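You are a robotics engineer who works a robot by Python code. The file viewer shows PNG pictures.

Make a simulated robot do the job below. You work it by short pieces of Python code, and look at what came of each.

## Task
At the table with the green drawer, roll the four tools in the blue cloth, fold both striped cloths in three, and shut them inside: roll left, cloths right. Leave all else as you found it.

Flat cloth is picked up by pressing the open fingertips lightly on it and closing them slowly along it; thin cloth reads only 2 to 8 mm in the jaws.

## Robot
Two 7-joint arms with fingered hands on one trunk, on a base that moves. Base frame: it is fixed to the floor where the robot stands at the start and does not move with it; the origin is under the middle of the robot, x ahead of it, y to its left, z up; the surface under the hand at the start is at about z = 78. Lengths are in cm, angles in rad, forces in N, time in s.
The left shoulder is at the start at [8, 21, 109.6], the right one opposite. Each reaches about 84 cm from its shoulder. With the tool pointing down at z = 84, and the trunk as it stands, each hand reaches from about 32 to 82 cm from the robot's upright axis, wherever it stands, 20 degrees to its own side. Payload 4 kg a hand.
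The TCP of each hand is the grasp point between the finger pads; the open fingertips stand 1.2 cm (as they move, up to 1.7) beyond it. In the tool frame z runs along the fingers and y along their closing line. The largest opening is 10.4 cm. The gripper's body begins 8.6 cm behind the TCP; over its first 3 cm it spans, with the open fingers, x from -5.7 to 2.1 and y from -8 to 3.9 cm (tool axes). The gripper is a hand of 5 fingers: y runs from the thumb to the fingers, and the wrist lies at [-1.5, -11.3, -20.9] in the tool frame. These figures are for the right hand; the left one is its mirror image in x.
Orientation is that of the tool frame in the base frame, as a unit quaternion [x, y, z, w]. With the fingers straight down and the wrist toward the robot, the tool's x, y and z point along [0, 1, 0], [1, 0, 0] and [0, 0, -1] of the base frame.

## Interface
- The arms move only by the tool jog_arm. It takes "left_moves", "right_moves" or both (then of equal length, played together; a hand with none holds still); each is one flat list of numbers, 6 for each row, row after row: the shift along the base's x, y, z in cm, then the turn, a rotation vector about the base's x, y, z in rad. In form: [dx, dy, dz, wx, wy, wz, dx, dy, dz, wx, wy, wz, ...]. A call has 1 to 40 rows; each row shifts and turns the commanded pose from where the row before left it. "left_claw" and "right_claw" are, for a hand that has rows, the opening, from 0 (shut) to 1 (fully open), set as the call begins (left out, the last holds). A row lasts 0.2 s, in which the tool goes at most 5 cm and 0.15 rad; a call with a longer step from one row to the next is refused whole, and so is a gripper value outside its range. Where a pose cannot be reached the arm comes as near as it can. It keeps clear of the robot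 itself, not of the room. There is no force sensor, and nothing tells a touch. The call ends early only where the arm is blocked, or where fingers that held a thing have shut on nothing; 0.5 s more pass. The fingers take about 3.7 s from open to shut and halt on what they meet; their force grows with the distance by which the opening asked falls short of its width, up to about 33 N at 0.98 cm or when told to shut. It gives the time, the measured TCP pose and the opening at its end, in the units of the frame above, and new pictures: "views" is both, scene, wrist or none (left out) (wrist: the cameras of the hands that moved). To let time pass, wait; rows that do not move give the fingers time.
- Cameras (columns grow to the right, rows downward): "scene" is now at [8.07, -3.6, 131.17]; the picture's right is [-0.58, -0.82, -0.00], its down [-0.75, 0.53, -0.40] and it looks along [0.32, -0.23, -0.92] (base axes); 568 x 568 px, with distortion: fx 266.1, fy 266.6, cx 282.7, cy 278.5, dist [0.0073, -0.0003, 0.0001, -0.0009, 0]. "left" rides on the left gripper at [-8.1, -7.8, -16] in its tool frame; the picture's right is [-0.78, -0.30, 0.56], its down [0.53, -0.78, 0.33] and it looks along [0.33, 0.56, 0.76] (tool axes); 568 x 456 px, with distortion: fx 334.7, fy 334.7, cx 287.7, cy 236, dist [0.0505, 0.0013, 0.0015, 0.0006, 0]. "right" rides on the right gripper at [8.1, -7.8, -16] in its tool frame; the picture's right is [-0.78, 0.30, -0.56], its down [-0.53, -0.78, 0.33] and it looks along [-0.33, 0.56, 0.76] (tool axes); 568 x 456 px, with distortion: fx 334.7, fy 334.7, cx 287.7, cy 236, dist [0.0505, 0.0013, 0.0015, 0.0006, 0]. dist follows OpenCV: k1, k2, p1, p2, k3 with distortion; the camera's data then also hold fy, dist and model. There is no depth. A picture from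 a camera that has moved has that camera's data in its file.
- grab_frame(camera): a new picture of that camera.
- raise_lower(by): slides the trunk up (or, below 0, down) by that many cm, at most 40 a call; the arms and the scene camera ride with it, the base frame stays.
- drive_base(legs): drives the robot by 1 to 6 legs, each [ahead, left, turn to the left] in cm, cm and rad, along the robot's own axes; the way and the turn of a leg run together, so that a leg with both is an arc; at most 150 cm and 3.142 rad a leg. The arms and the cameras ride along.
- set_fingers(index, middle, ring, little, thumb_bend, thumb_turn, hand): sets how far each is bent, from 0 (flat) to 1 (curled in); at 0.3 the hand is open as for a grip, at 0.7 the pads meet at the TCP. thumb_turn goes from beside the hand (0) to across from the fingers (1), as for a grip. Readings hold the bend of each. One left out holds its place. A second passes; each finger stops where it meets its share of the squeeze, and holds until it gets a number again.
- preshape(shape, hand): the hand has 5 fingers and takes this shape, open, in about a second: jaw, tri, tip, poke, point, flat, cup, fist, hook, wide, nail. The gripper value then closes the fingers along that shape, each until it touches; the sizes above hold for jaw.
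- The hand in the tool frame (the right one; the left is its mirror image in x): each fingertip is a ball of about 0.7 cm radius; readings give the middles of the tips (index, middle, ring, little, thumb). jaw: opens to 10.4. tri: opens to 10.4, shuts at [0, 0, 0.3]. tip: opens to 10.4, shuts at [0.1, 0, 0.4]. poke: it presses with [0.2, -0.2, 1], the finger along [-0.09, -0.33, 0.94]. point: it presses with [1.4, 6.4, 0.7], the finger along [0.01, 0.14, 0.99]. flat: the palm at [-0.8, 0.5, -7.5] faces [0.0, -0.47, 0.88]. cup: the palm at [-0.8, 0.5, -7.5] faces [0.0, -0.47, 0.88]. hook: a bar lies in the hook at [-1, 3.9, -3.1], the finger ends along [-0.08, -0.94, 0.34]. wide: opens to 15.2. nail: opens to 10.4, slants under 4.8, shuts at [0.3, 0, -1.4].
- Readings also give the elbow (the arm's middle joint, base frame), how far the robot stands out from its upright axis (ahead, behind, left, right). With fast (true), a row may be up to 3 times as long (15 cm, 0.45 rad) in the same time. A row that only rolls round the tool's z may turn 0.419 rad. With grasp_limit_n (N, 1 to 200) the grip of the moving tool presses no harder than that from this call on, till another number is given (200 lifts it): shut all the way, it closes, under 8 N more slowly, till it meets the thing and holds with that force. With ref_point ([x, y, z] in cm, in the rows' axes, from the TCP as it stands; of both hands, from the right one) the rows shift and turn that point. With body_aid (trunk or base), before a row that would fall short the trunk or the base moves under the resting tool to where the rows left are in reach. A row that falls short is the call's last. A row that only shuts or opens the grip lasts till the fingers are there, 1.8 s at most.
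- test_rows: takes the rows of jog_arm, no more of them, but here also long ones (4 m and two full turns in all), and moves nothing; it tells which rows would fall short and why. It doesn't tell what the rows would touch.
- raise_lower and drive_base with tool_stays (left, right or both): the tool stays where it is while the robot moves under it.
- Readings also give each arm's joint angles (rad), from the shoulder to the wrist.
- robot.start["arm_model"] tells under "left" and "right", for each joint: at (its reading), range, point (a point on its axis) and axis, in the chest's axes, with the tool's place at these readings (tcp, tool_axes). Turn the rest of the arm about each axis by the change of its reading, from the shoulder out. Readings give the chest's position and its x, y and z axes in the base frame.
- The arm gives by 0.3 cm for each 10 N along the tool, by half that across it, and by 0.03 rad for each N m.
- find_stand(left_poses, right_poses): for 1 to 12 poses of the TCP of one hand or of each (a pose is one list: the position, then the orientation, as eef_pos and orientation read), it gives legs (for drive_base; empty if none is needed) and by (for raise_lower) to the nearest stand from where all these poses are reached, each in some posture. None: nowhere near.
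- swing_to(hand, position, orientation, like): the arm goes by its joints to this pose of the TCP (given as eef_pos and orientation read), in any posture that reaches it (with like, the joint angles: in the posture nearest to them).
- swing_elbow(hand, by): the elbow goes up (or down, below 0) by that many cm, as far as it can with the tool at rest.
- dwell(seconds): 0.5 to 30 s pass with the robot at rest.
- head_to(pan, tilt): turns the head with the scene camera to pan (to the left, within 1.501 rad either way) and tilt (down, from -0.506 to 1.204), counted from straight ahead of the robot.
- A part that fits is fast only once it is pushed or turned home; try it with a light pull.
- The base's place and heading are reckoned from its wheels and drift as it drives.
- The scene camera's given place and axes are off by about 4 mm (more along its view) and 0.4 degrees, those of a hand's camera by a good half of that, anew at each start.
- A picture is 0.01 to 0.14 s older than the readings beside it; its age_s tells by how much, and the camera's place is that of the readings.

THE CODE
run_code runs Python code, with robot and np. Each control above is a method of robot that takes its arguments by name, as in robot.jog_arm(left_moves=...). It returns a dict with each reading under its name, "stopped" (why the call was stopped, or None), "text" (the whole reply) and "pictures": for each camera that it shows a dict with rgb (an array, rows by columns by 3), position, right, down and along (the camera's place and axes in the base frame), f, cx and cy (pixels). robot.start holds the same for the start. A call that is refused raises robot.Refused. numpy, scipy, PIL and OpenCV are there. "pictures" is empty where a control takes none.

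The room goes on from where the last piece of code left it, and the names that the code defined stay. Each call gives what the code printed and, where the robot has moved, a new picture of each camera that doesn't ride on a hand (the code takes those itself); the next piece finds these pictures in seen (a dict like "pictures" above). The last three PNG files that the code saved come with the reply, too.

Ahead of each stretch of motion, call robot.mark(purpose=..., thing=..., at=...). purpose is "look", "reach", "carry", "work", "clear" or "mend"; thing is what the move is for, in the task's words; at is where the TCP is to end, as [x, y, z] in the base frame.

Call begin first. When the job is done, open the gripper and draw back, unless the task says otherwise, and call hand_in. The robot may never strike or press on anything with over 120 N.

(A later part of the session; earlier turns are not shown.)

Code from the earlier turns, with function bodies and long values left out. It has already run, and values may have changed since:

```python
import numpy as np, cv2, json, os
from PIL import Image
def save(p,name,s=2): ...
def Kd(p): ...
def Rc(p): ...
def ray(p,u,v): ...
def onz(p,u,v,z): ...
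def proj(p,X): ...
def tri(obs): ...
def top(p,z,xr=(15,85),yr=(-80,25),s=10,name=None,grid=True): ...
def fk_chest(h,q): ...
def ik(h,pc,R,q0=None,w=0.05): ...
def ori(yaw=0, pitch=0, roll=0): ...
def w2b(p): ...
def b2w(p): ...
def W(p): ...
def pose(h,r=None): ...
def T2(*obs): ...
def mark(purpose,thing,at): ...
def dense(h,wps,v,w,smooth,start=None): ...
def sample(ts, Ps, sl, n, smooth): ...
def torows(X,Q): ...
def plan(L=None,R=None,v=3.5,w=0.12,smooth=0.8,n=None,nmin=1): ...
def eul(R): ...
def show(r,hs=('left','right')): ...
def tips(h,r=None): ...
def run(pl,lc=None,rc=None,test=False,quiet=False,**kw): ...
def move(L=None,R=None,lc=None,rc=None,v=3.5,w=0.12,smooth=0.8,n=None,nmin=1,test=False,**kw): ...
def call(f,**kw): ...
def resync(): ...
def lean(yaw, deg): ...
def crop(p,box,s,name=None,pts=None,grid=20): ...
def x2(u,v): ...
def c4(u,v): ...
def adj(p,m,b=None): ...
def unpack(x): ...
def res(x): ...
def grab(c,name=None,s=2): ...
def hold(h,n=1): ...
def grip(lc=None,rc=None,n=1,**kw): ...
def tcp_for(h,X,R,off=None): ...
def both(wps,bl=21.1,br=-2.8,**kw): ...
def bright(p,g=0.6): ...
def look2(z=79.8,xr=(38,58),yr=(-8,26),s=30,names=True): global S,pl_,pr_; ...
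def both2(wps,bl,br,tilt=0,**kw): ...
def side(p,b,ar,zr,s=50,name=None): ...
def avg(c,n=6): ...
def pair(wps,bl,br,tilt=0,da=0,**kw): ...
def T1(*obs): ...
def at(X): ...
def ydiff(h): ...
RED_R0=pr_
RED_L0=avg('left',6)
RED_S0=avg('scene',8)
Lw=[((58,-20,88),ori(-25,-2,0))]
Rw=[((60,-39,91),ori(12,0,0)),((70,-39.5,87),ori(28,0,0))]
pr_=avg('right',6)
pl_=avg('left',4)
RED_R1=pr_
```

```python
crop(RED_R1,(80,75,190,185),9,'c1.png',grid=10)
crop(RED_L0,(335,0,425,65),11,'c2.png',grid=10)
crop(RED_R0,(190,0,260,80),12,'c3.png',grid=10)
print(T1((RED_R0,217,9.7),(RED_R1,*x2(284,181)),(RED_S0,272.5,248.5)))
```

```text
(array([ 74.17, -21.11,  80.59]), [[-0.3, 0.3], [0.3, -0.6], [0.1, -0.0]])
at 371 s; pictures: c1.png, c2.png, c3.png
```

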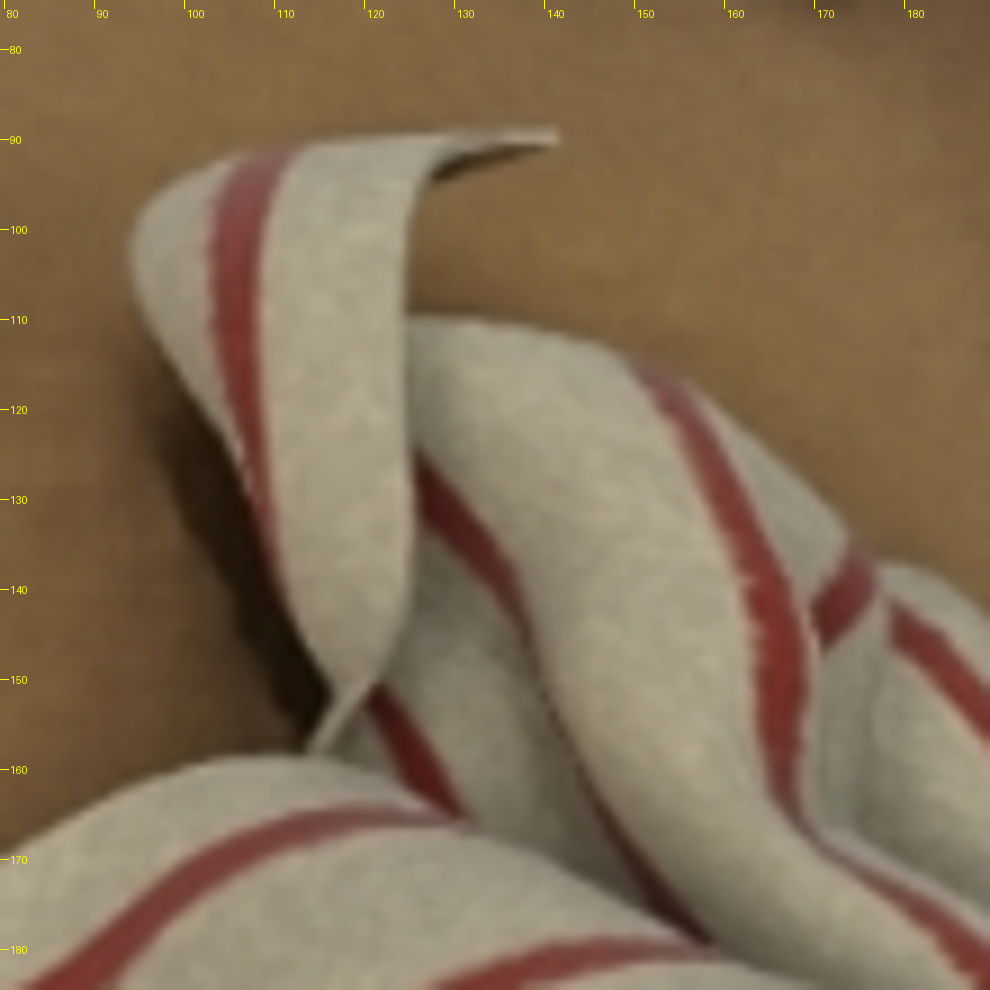

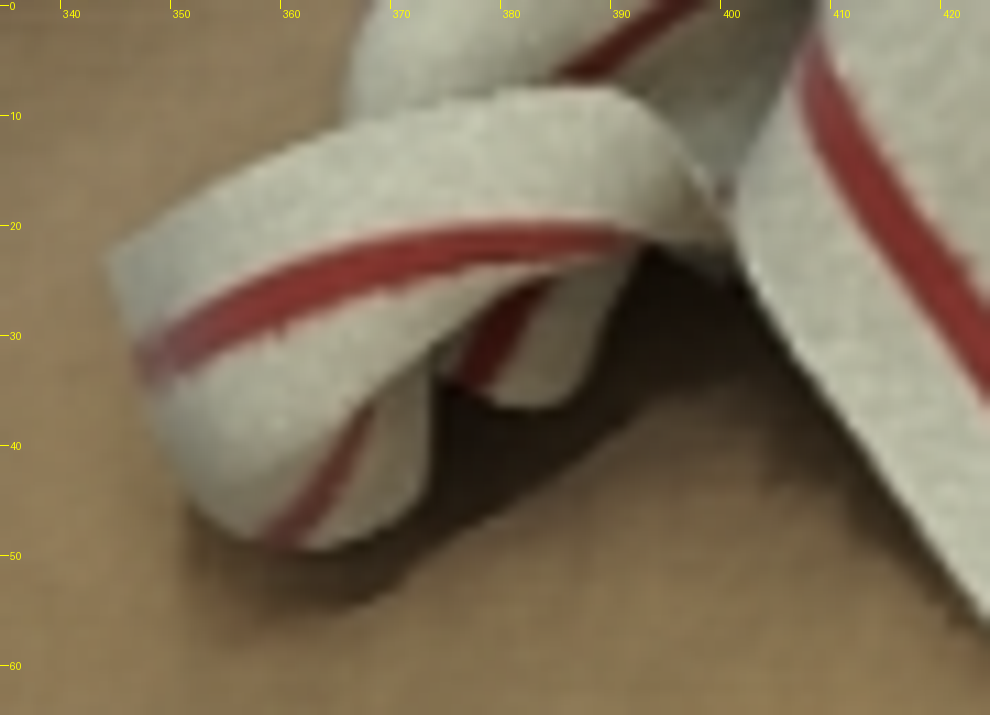

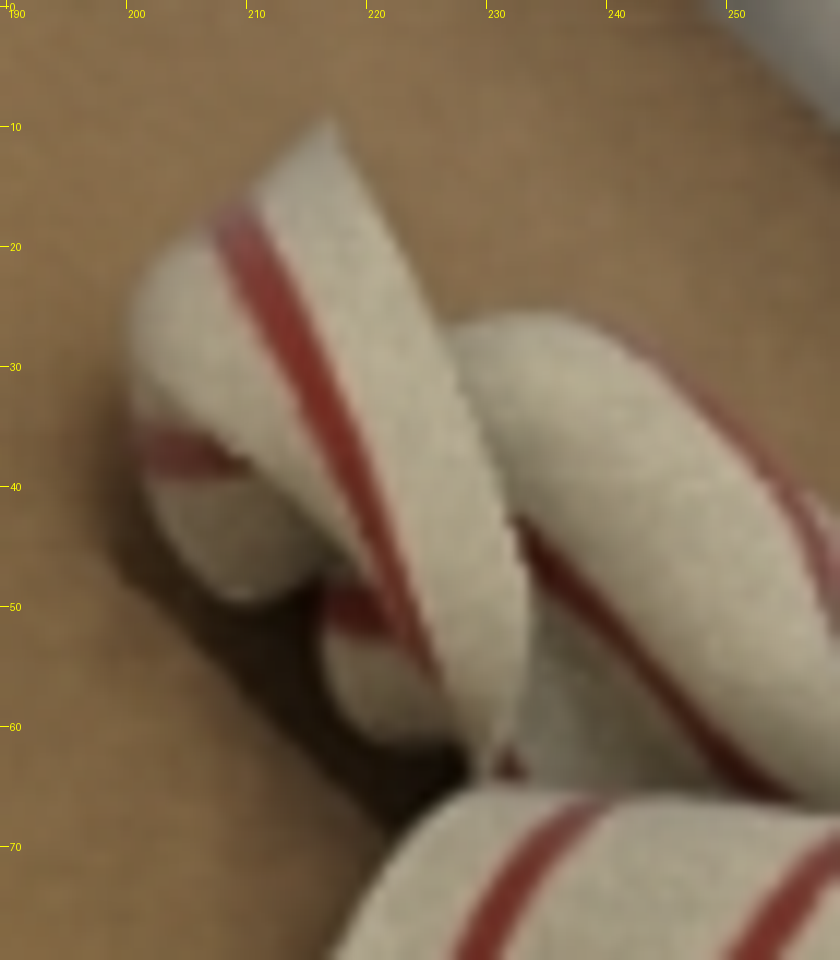

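```python
def curve_match(pA,ptsA,pB,curveB,zs=np.arange(77.5,86,0.02)):
    cb=np.array(curveB,float); t=np.linspace(0,len(cb)-1,400); C=np.stack([np.interp(t,np.arange(len(cb)),cb[:,k]) for k in (0,1)],1)
    out=[]
    for u,v in ptsA:
        X=np.array([onz(pA,u,v,z) for z in (zs[0],zs[-1])]); Xs=X[0]+(X[1]-X[0])*np.linspace(0,1,len(zs))[:,None]
        uv=proj(pB,Xs); d=np.linalg.norm(uv[:,None]-C[None],axis=2).min(1); i=d.argmin(); out.append((*Xs[i].round(2),round(d[i],1)))
    return np.array(out)
edgeR1=[(141,90),(132,92),(126,96),(124.5,105),(124.6,115),(125.3,130),(125,142),(121,151),(114,158)]
edgeR0=[(217,9.5),(220,16),(224,22.5),(227.5,28),(231,38),(233.3,47),(233.5,55),(232,60),(229,65)]
edgeL0=[(344.3,23),(352,17),(360,13),(370,9.5),(380,7.7),(388,7.5),(393,10),(397,15),(401,21)]
print(curve_match(RED_R1,edgeR1,RED_R0,edgeR0)); print(curve_match(RED_R1,edgeR1,RED_L0,edgeL0))
s1R1=[(110,92),(106,97),(105,105),(105.5,115),(107,125),(108.5,135)]
s1R0=[(208.5,17),(211,23),(214.5,30),(218,38),(221,45),(224,52),(226,56)]
s1L0=[(347.5,33),(355,28),(363,24),(372,22),(382,21),(391,21.3)]
print(curve_match(RED_R1,s1R1,RED_R0,s1R0)); print(curve_match(RED_R1,s1R1,RED_L0,s1L0))
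print(proj(RED_L0,np.array([74.17,-21.11,80.59])))
nR1=[(126,126),(132,133),(138,143)]; nR0=[(232,43),(238,49),(245,57),(253,65)]
print(curve_match(RED_R1,nR1,RED_R0,nR0))
mR1=[(150,115),(158,124),(163,135),(166,148)]; mR0=[(241,28),(248,35),(254,41),(258,47),(259,52)]
print(curve_match(RED_R1,mR1,RED_R0,mR0))
```

```text
[[ 73.98 -21.26  80.76   0.  ]
 [ 72.7  -21.84  81.58   0.  ]
 [ 71.77 -22.41  82.12   0.  ]
 [ 71.15 -23.17  82.34   0.  ]
 [ 70.79 -23.8   82.24   0.  ]
 [ 70.46 -24.58  81.76   0.1 ]
 [ 70.24 -25.09  81.16   0.1 ]
 [ 69.88 -25.38  80.62   0.  ]
 [ 69.48 -25.42  79.94   0.1 ]]
[[ 74.08 -21.15  80.6    0.  ]
 [ 72.66 -21.88  81.64   0.  ]
 [ 71.77 -22.41  82.12   0.  ]
 [ 71.25 -23.07  82.18   0.1 ]
 [ 70.89 -23.7   82.06   0.1 ]
 [ 70.51 -24.52  81.66   0.1 ]
 [ 70.25 -25.08  81.14   0.1 ]
 [ 69.94 -25.32  80.5    0.1 ]
 [ 69.48 -25.41  79.92   0.1 ]]
[[ 71.34 -21.45  81.36   0.  ]
 [ 70.75 -21.91  81.58   0.1 ]
 [ 70.33 -22.49  81.62   0.  ]
 [ 70.04 -23.08  81.44   0.1 ]
 [ 69.85 -23.63  81.16   0.  ]
 [ 69.66 -24.19  80.88   0.  ]]
[[ 71.32 -21.48  81.4    0.  ]
 [ 70.67 -22.    81.72   0.1 ]
 [ 70.29 -22.54  81.7    0.1 ]
 [ 70.01 -23.11  81.5    0.  ]
 [ 69.83 -23.65  81.2    0.1 ]
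 [ 69.69 -24.16  80.82   0.1 ]]
[[344.16660454  22.56788193]]
[[ 70.62 -24.37  81.86   3.4 ]
 [ 71.07 -24.58  81.16   0.  ]
 [ 71.08 -25.35  81.06   0.  ]]
[[ 72.2  -24.41  82.66   1.7 ]
 [ 72.7  -24.86  82.08   0.  ]
 [ 72.47 -25.79  82.18   0.  ]
 [ 71.98 -26.83  82.34   0.  ]]
at 371 s; pictures: none, as the robot has not moved
```

```python
RC=lean(-60,10)
Lw=[((68,-20.3,88),lean(-48,6)),((72.6,-21.2,84.2),RC)]
Rw=[((61,-35,88),ori(5,0,0))]
move(L=Lw+[((73.0,-21.2,80.6),RC)],R=Rw,test=True)
```

```text
8 rows: every row is in reach
left fingertips at the last pose, as now bent (base frame): [[61.0, -46.4, 80.1], [62.7, -46.1, 80.4], [62.9, -43.6, 86.5], [63.8, -43.4, 87.3], [61.2, -42.8, 80.3]]
right fingertips at the last pose, as now bent (base frame): [[47.4, -53.0, 87.5], [47.0, -54.8, 87.6], [44.2, -55.7, 93.5], [43.9, -56.7, 94.2], [43.8, -53.0, 87.7]]
at 371 s; pictures: scene
```

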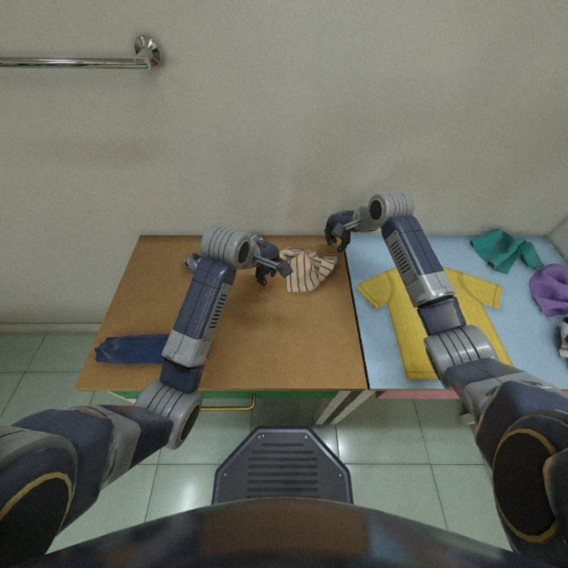

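```python
mark('reach','red striped cloth',(73,-21.2,80.6))
move(L=Lw,R=Rw,v=3.0)
print(tips('left'))
pl_=avg('left',3); pr_=avg('right',3)
save(bright(pl_,.9),'left.png'); save(bright(pr_,.9),'right.png')
print(proj(pl_,np.array([[74.1,-21.2,80.65],[72.7,-21.85,81.6],[71.2,-23.1,82.3]]))*2)
```

```text
left at [ 72.64 -21.13  84.19] cmd-err [ 0.04  0.07 -0.01] ypr [-59.9  -0.    9.9] rot-err 0.002 gap 2.11 tri elbow [ 36.  -5. 101.] q [-0.09  0.86 -0.22  0.82  0.55 -1.1  -0.93]
right at [ 61.03 -34.92  88.  ] cmd-err [0.03 0.08 0.  ] ypr [ 4.9  0.2 -0.1] rot-err 0.005 gap 1.94 tri elbow [ 27. -51.  95.] q [ 0.36  0.52 -0.79  1.65  0.13 -1.4   0.4 ]
t 373.3 stopped None chest [  7.1 -24.1 121.6]
[[ 72.75 -23.04  83.69]
 [ 74.35 -22.15  83.9 ]
 [ 73.59 -19.83  90.05]
 [ 74.36 -19.21  90.88]
 [ 71.77 -19.57  83.91]]
[[620.84526126 598.81555805]
 [636.96865375 575.64275337]
 [663.83516977 530.82255639]]
at 373 s; pictures: scene, left.png, right.png
```

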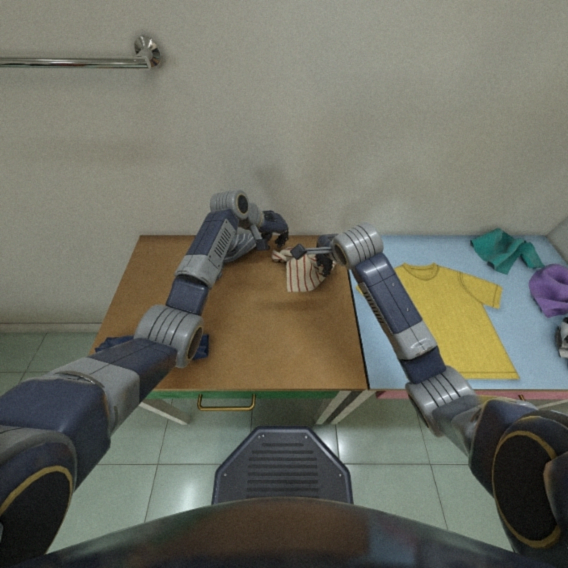

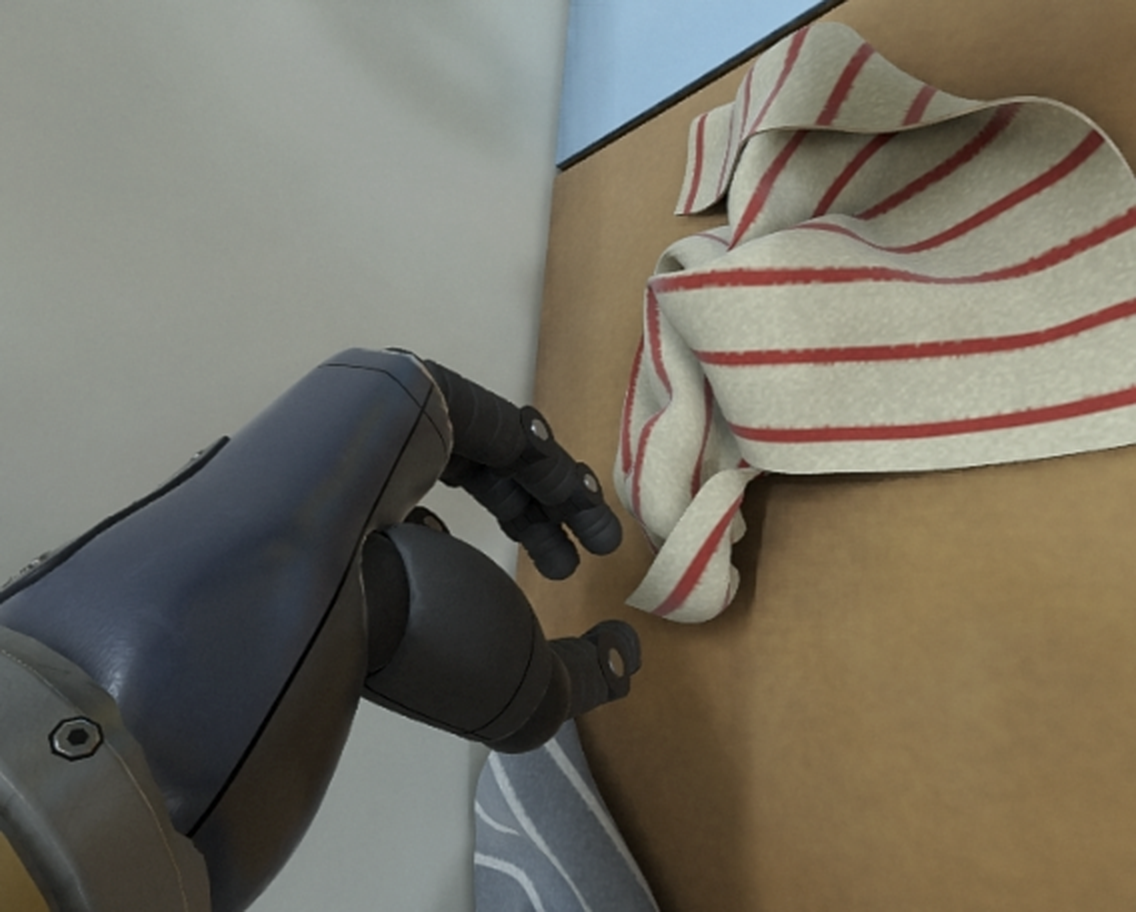

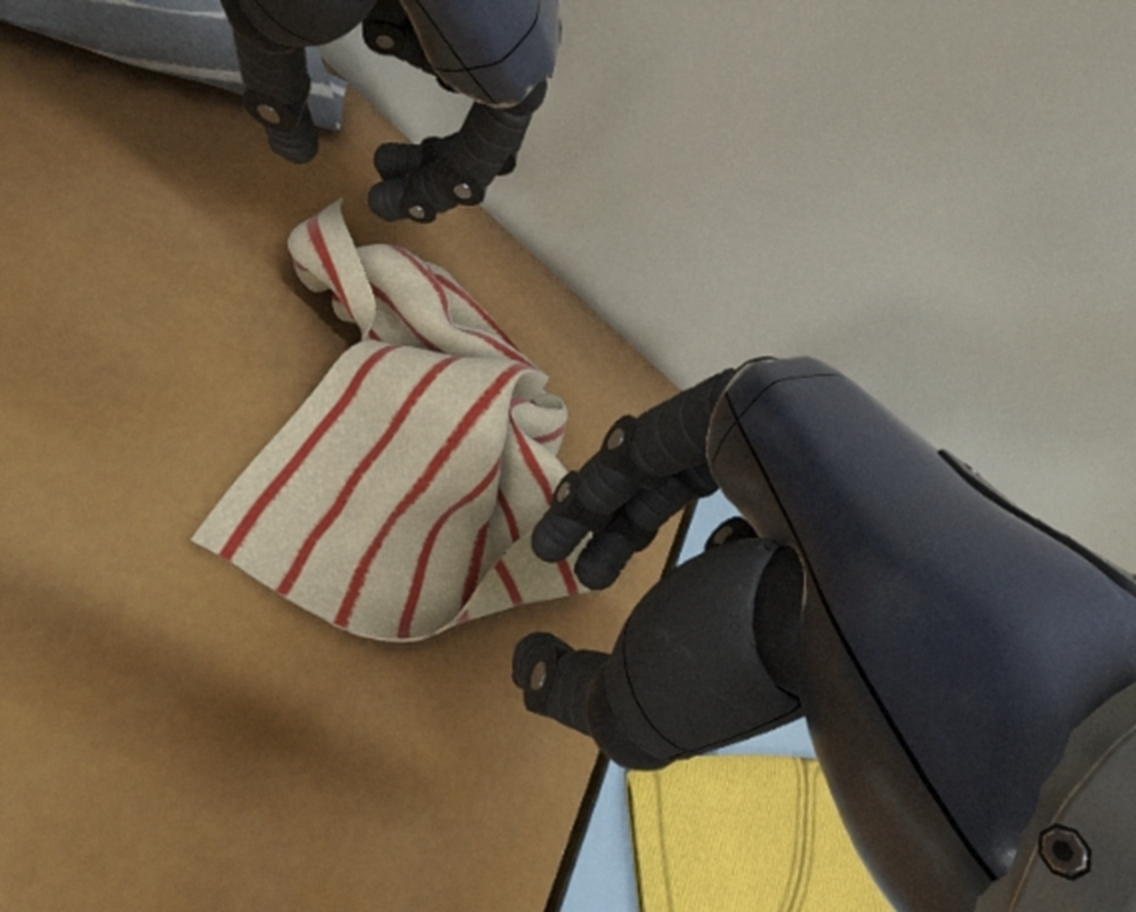

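```python
move(L=[((72.85,-21.15,80.85),RC)],v=1.0,smooth=0.5)
pl_=grab('left'); pr_=grab('right')
A=crop(bright(pl_,.9),(230,200,430,400),4); B_=crop(bright(pr_,.9),(90,40,290,240),4)
Image.fromarray(np.hstack([np.array(A),np.array(B_)])).save('c1.png')
print(tips('left'))
grip(lc=0,n=7,grasp_limit_n=7)
print(ydiff('left'))
pl_=grab('left'); pr_=grab('right')
A=crop(bright(pl_,.9),(230,200,430,400),4); B_=crop(bright(pr_,.9),(90,40,290,240),4)
Image.fromarray(np.hstack([np.array(A),np.array(B_)])).save('c2.png')
```

```text
left at [ 72.85 -21.09  80.86] cmd-err [0.   0.06 0.01] ypr [-59.9  -0.    9.9] rot-err 0.002 gap 2.11 tri elbow [ 36.  -5. 100.] q [-0.1   0.85 -0.22  0.72  0.57 -1.01 -0.98]
t 374.5 stopped None chest [  7.1 -24.1 121.6]
[[ 72.9  -22.9   80.27]
 [ 74.56 -22.12  80.57]
 [ 73.8  -19.8   86.72]
 [ 74.58 -19.17  87.55]
 [ 71.98 -19.54  80.58]]
left at [ 72.84 -21.07  80.84] cmd-err [-0.01  0.08 -0.01] ypr [-59.9  -0.    9.9] rot-err 0.002 gap 0.0 tri elbow [ 36.  -5. 100.] q [-0.1   0.85 -0.22  0.72  0.57 -1.01 -0.98]
t 377.5 stopped None chest [  7.1 -24.1 121.6]
0.61
at 378 s; pictures: scene, c1.png, c2.png
```

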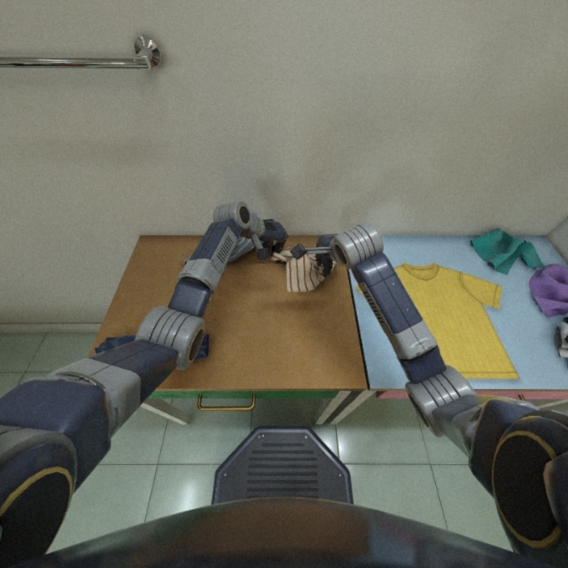

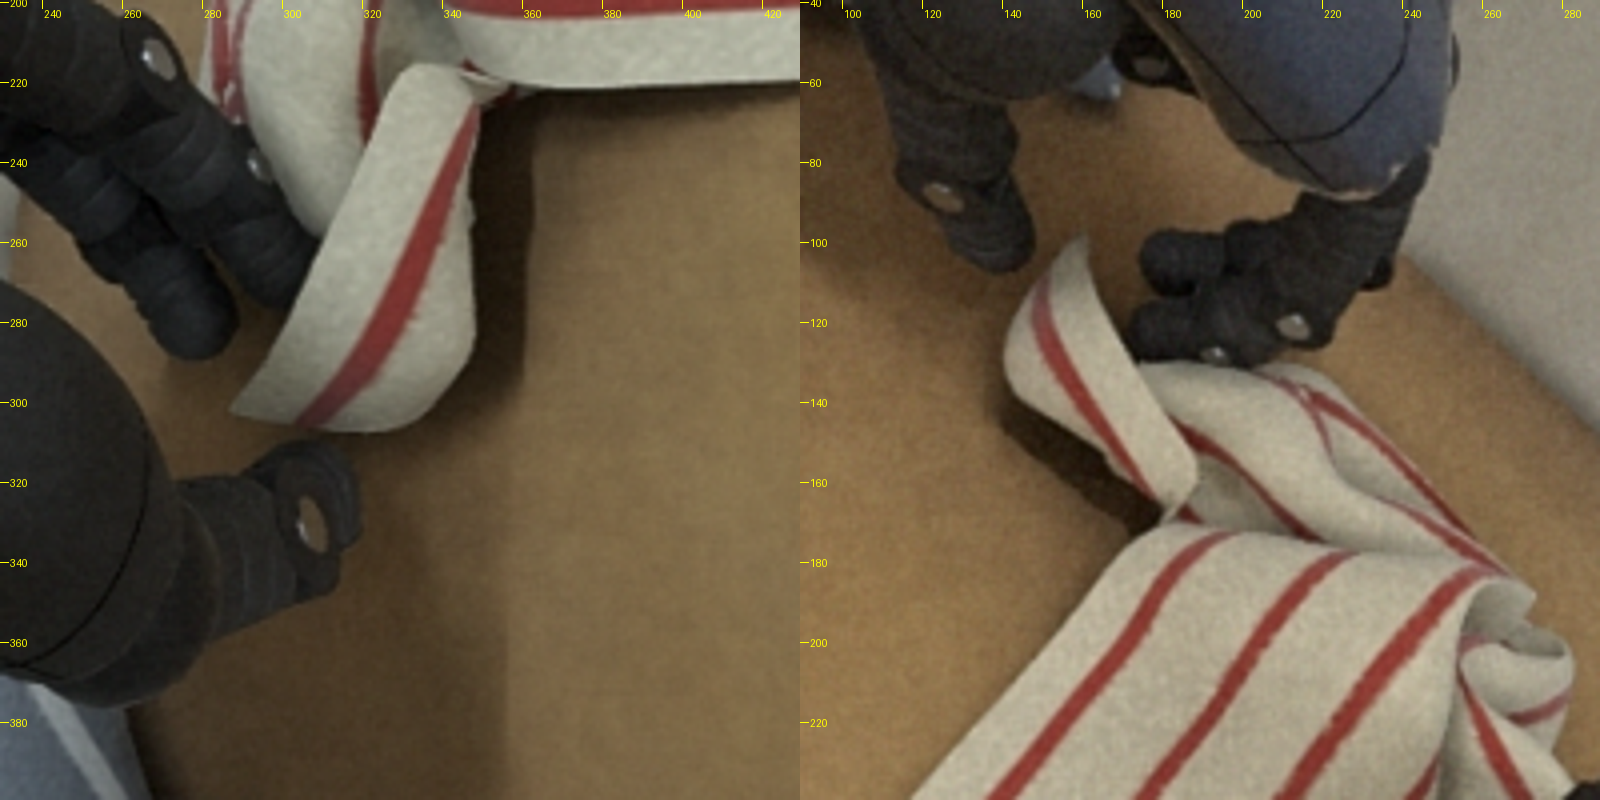

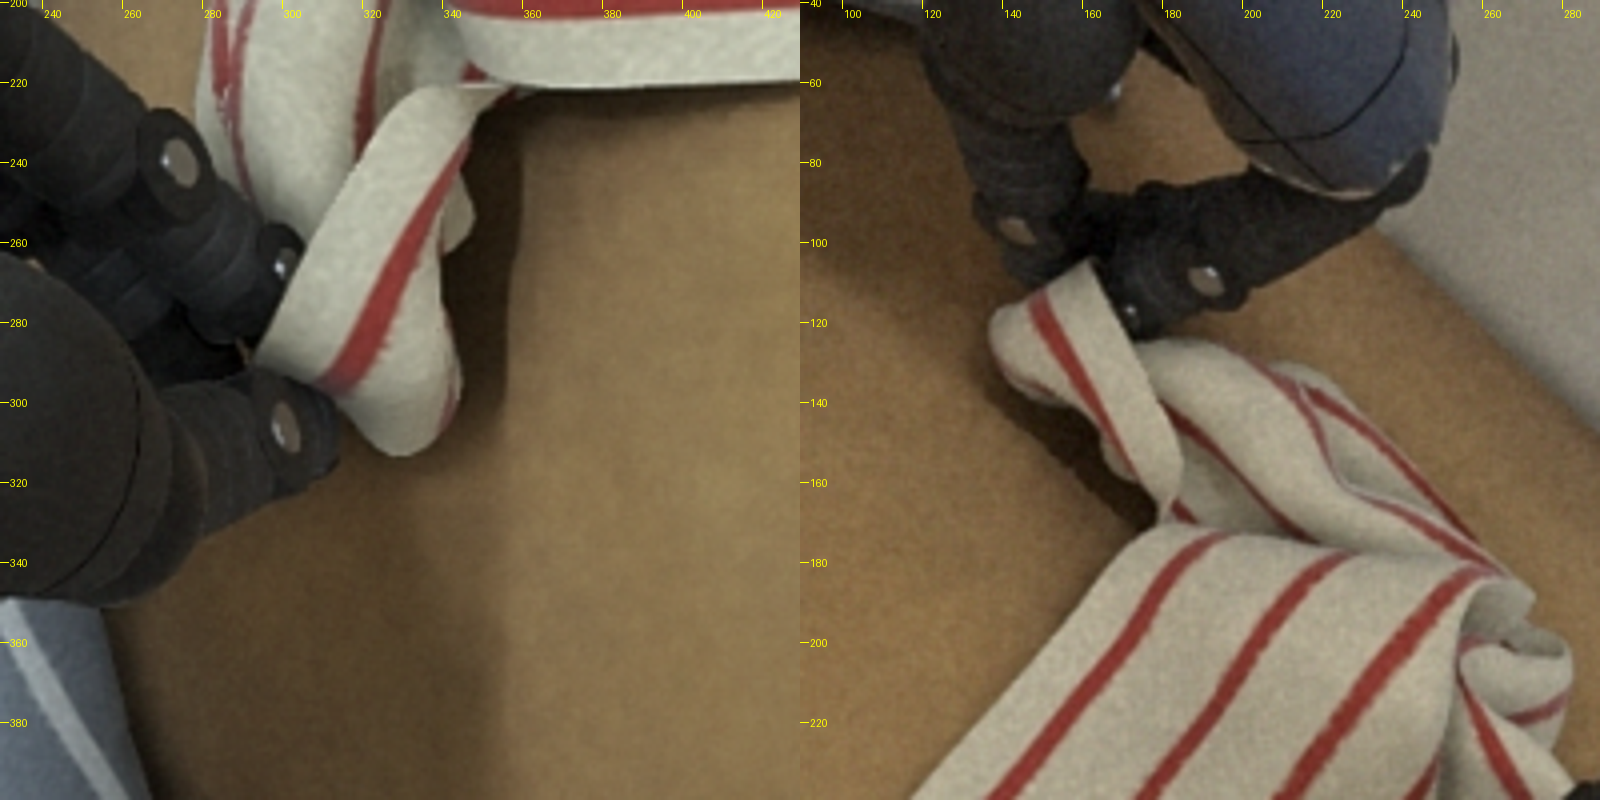

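```python
mark('work','red striped cloth',(70.5,-18.5,85.5))
move(L=[((72.4,-20.7,83),RC),((70.5,-18.5,85.5),lean(-56,8))],v=1.0,smooth=0.5)
print(ydiff('left'))
pl_=avg('left',2); pr_=avg('right',2)
save(bright(pl_,.9),'left.png'); save(bright(pr_,.9),'right.png')
```

```text
left at [ 70.46 -18.36  85.46] cmd-err [-0.04  0.14 -0.04] ypr [-56.   -0.1   8.1] rot-err 0.003 gap 0.0 tri elbow [34. -3. 99.] q [-0.03  0.77 -0.21  1.01  0.51 -1.21 -0.84]
t 379.5 stopped None chest [  7.1 -24.1 121.6]
0.61
at 380 s; pictures: scene, left.png, right.png
```

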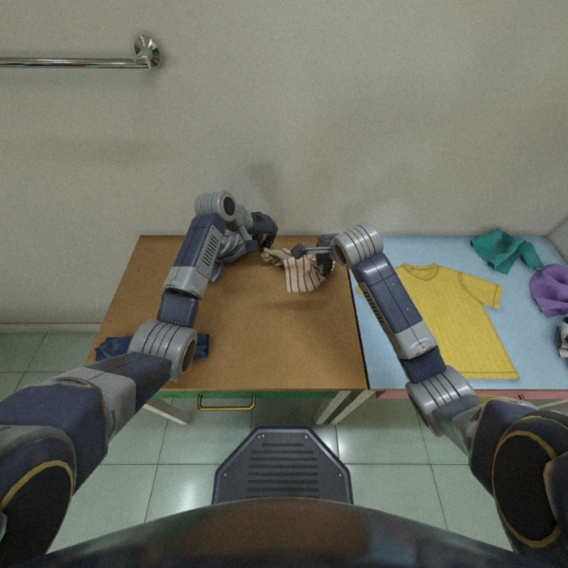

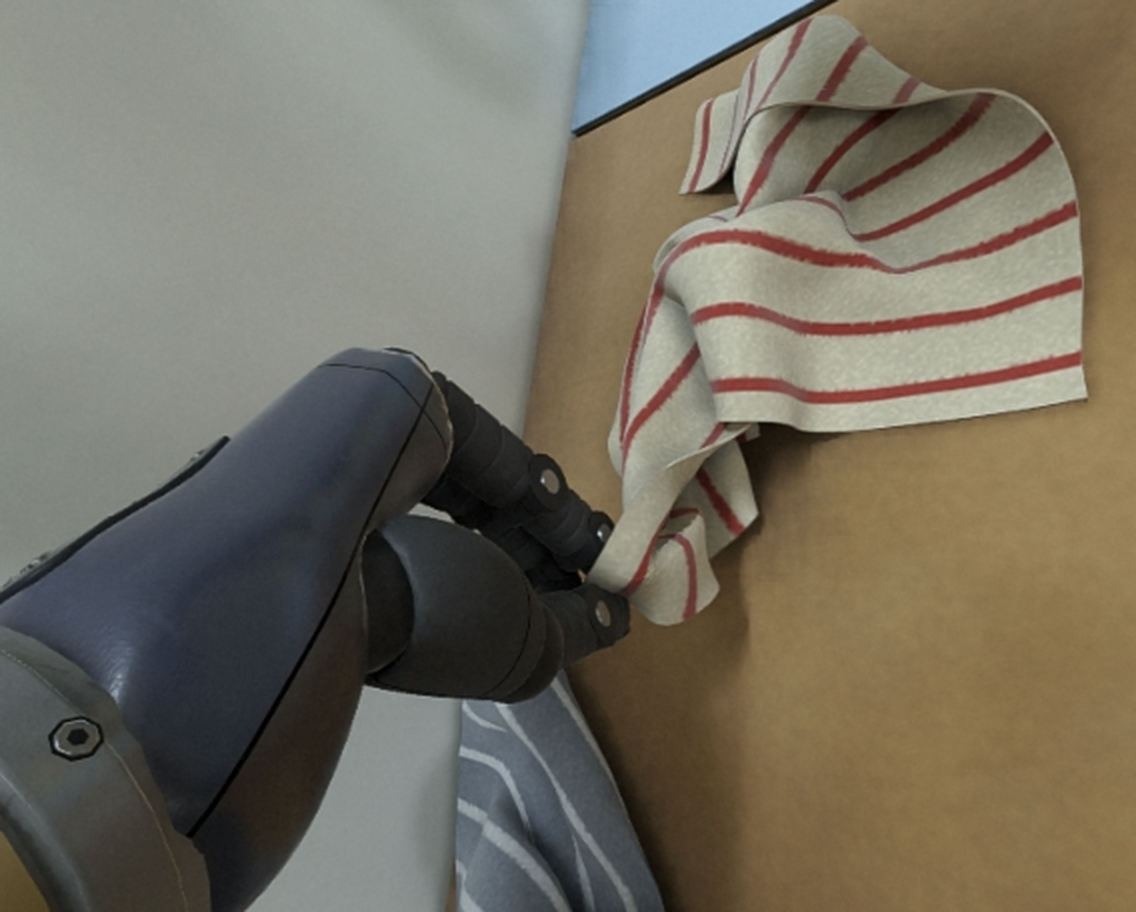

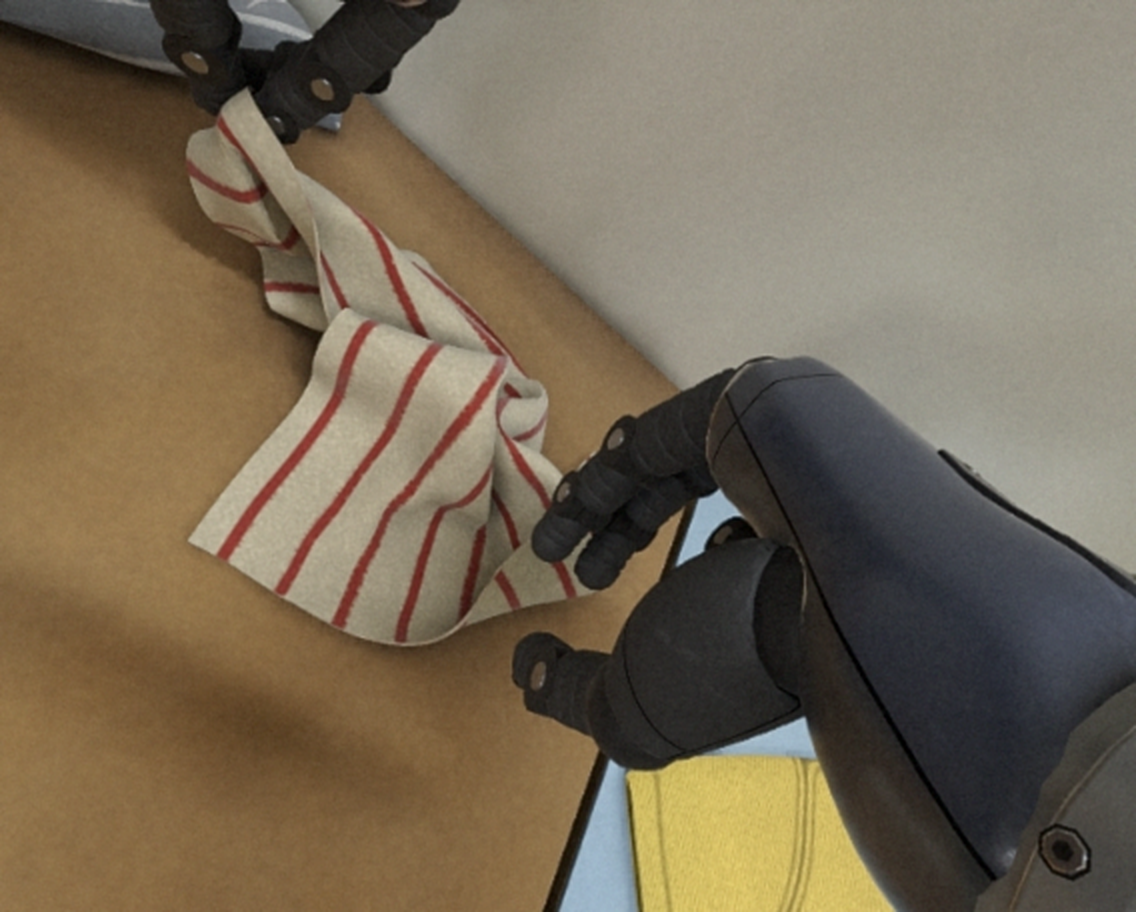

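```python
mark('reach','red striped cloth',(60,-27,83.5))
move(L=[((65.5,-14.5,87),lean(-52,4))],R=[((60,-27.5,84),ori(5,0,0))],v=1.6,smooth=0.6)
pl_=avg('left',2); pr_=avg('right',2); S=grab('scene')
save(bright(pl_,.9),'left.png'); save(bright(pr_,.9),'right.png')
top(pr_,78.3,xr=(52,72),yr=(-38,-14),s=40,name='tl.png')
```

```text
left at [ 65.47 -14.38  87.06] cmd-err [-0.03  0.12  0.06] ypr [-51.9  -0.2   4.1] rot-err 0.004 gap 0.0 tri elbow [31. -2. 96.] q [ 0.06  0.63 -0.18  1.29  0.51 -1.4  -0.77]
right at [ 60.08 -27.41  84.03] cmd-err [0.08 0.09 0.03] ypr [ 5.   0.1 -0.2] rot-err 0.005 gap 1.94 tri elbow [ 28. -49.  95.] q [ 0.17  0.51 -0.83  1.52  0.01 -1.32  0.61]
t 381.6 stopped None chest [  7.1 -24.  121.6]
at 382 s; pictures: scene, left.png, right.png, tl.png
```

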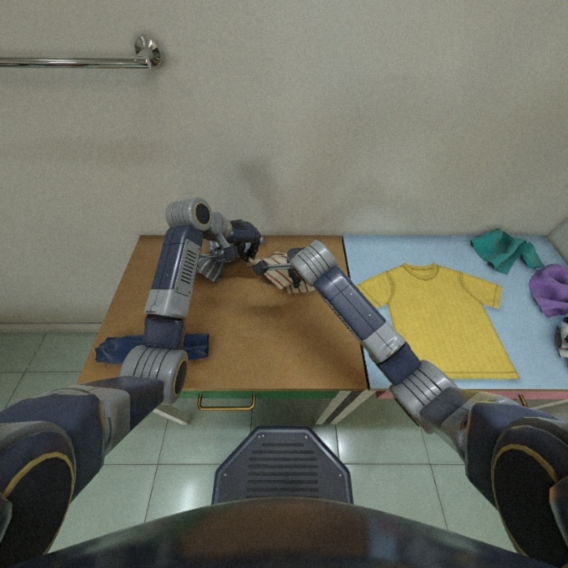

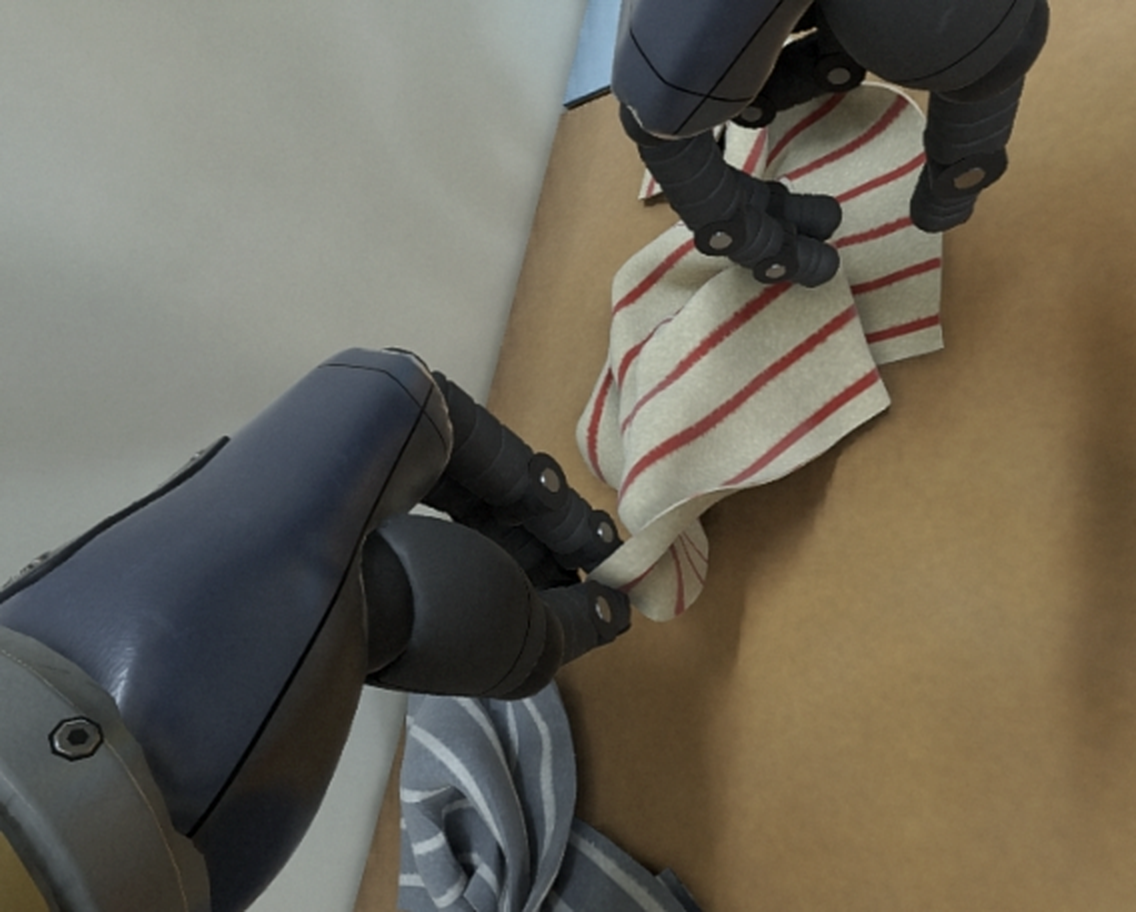

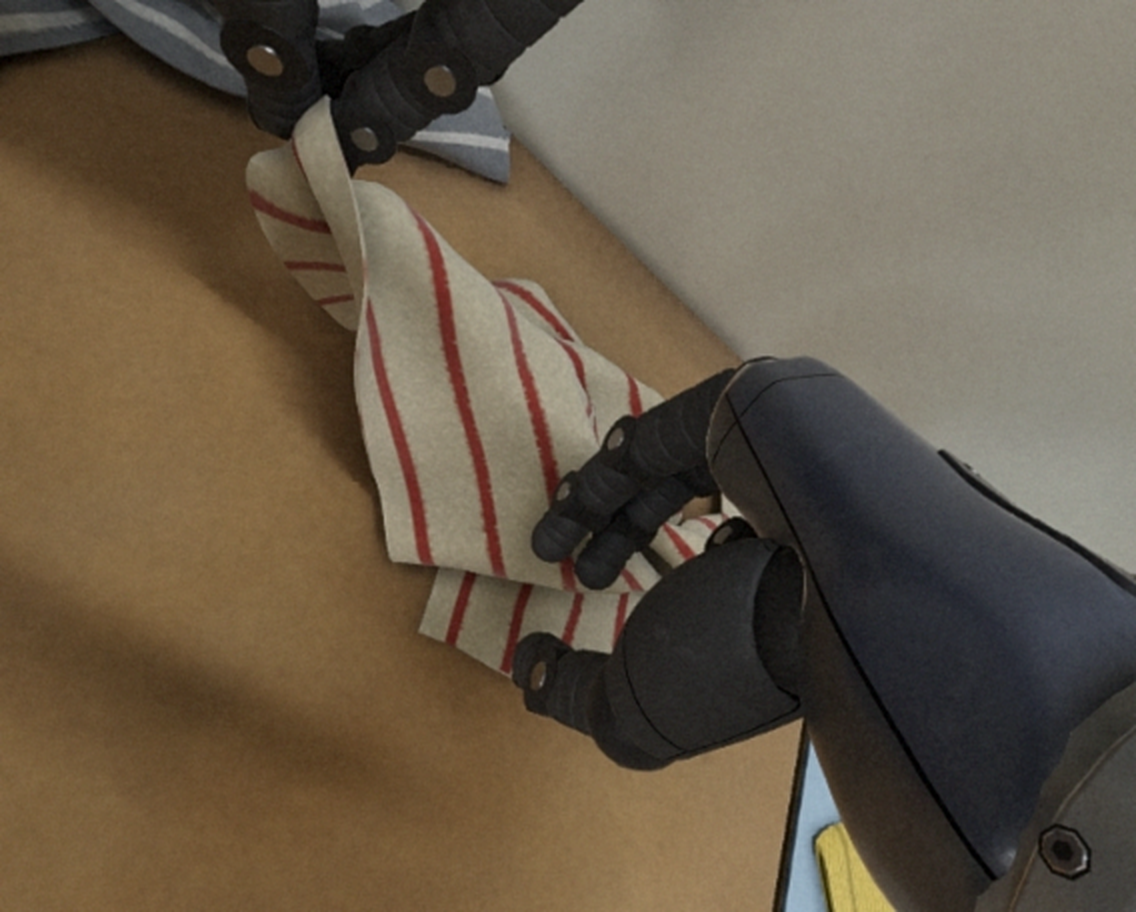

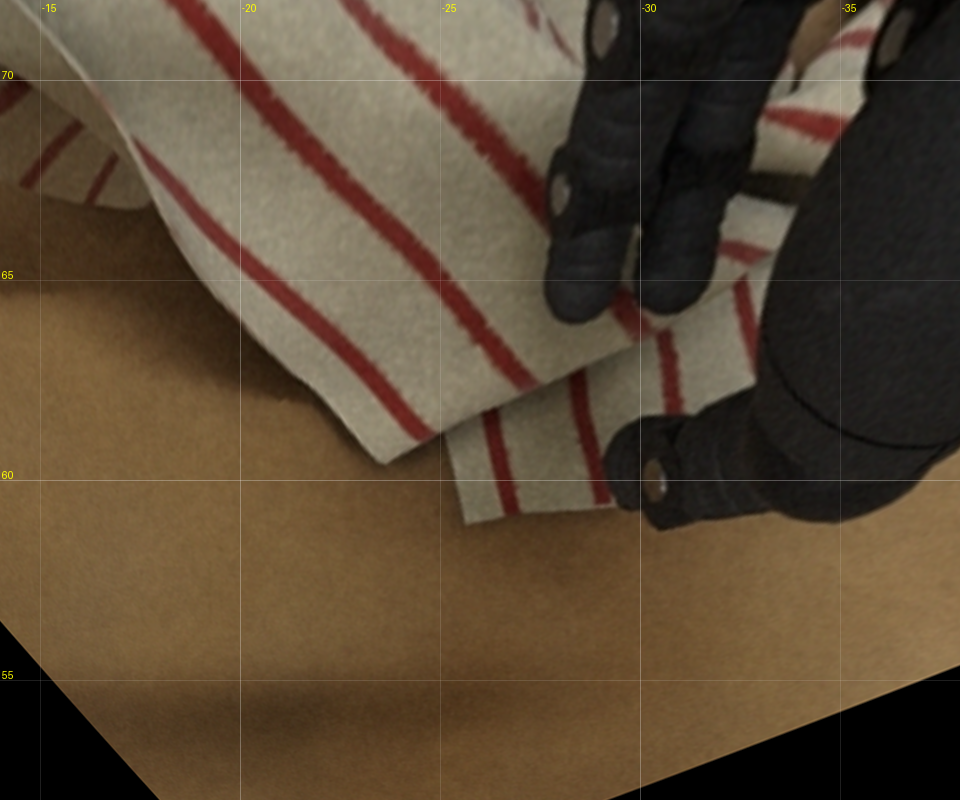

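```python
mark('work','red striped cloth',(66.5,-14.5,93))
move(L=[((66.5,-14.5,93),lean(-50,3))],v=1.6,smooth=0.6)
pl_=avg('left',2); pr_=avg('right',2); S=grab('scene')
save(bright(pl_,.9),'left.png'); save(bright(pr_,.9),'right.png')
top(pr_,78.3,xr=(52,72),yr=(-38,-14),s=40,name='tl.png')
```

```text
left at [ 66.52 -14.46  93.03] cmd-err [0.02 0.04 0.03] ypr [-50.    0.1   3.2] rot-err 0.005 gap 0.0 tri elbow [34. -2. 98.] q [ 0.05  0.75 -0.17  1.31  0.51 -1.52 -0.67]
t 383.1 stopped None chest [  7.1 -24.  121.6]
at 383 s; pictures: scene, left.png, right.png, tl.png
```

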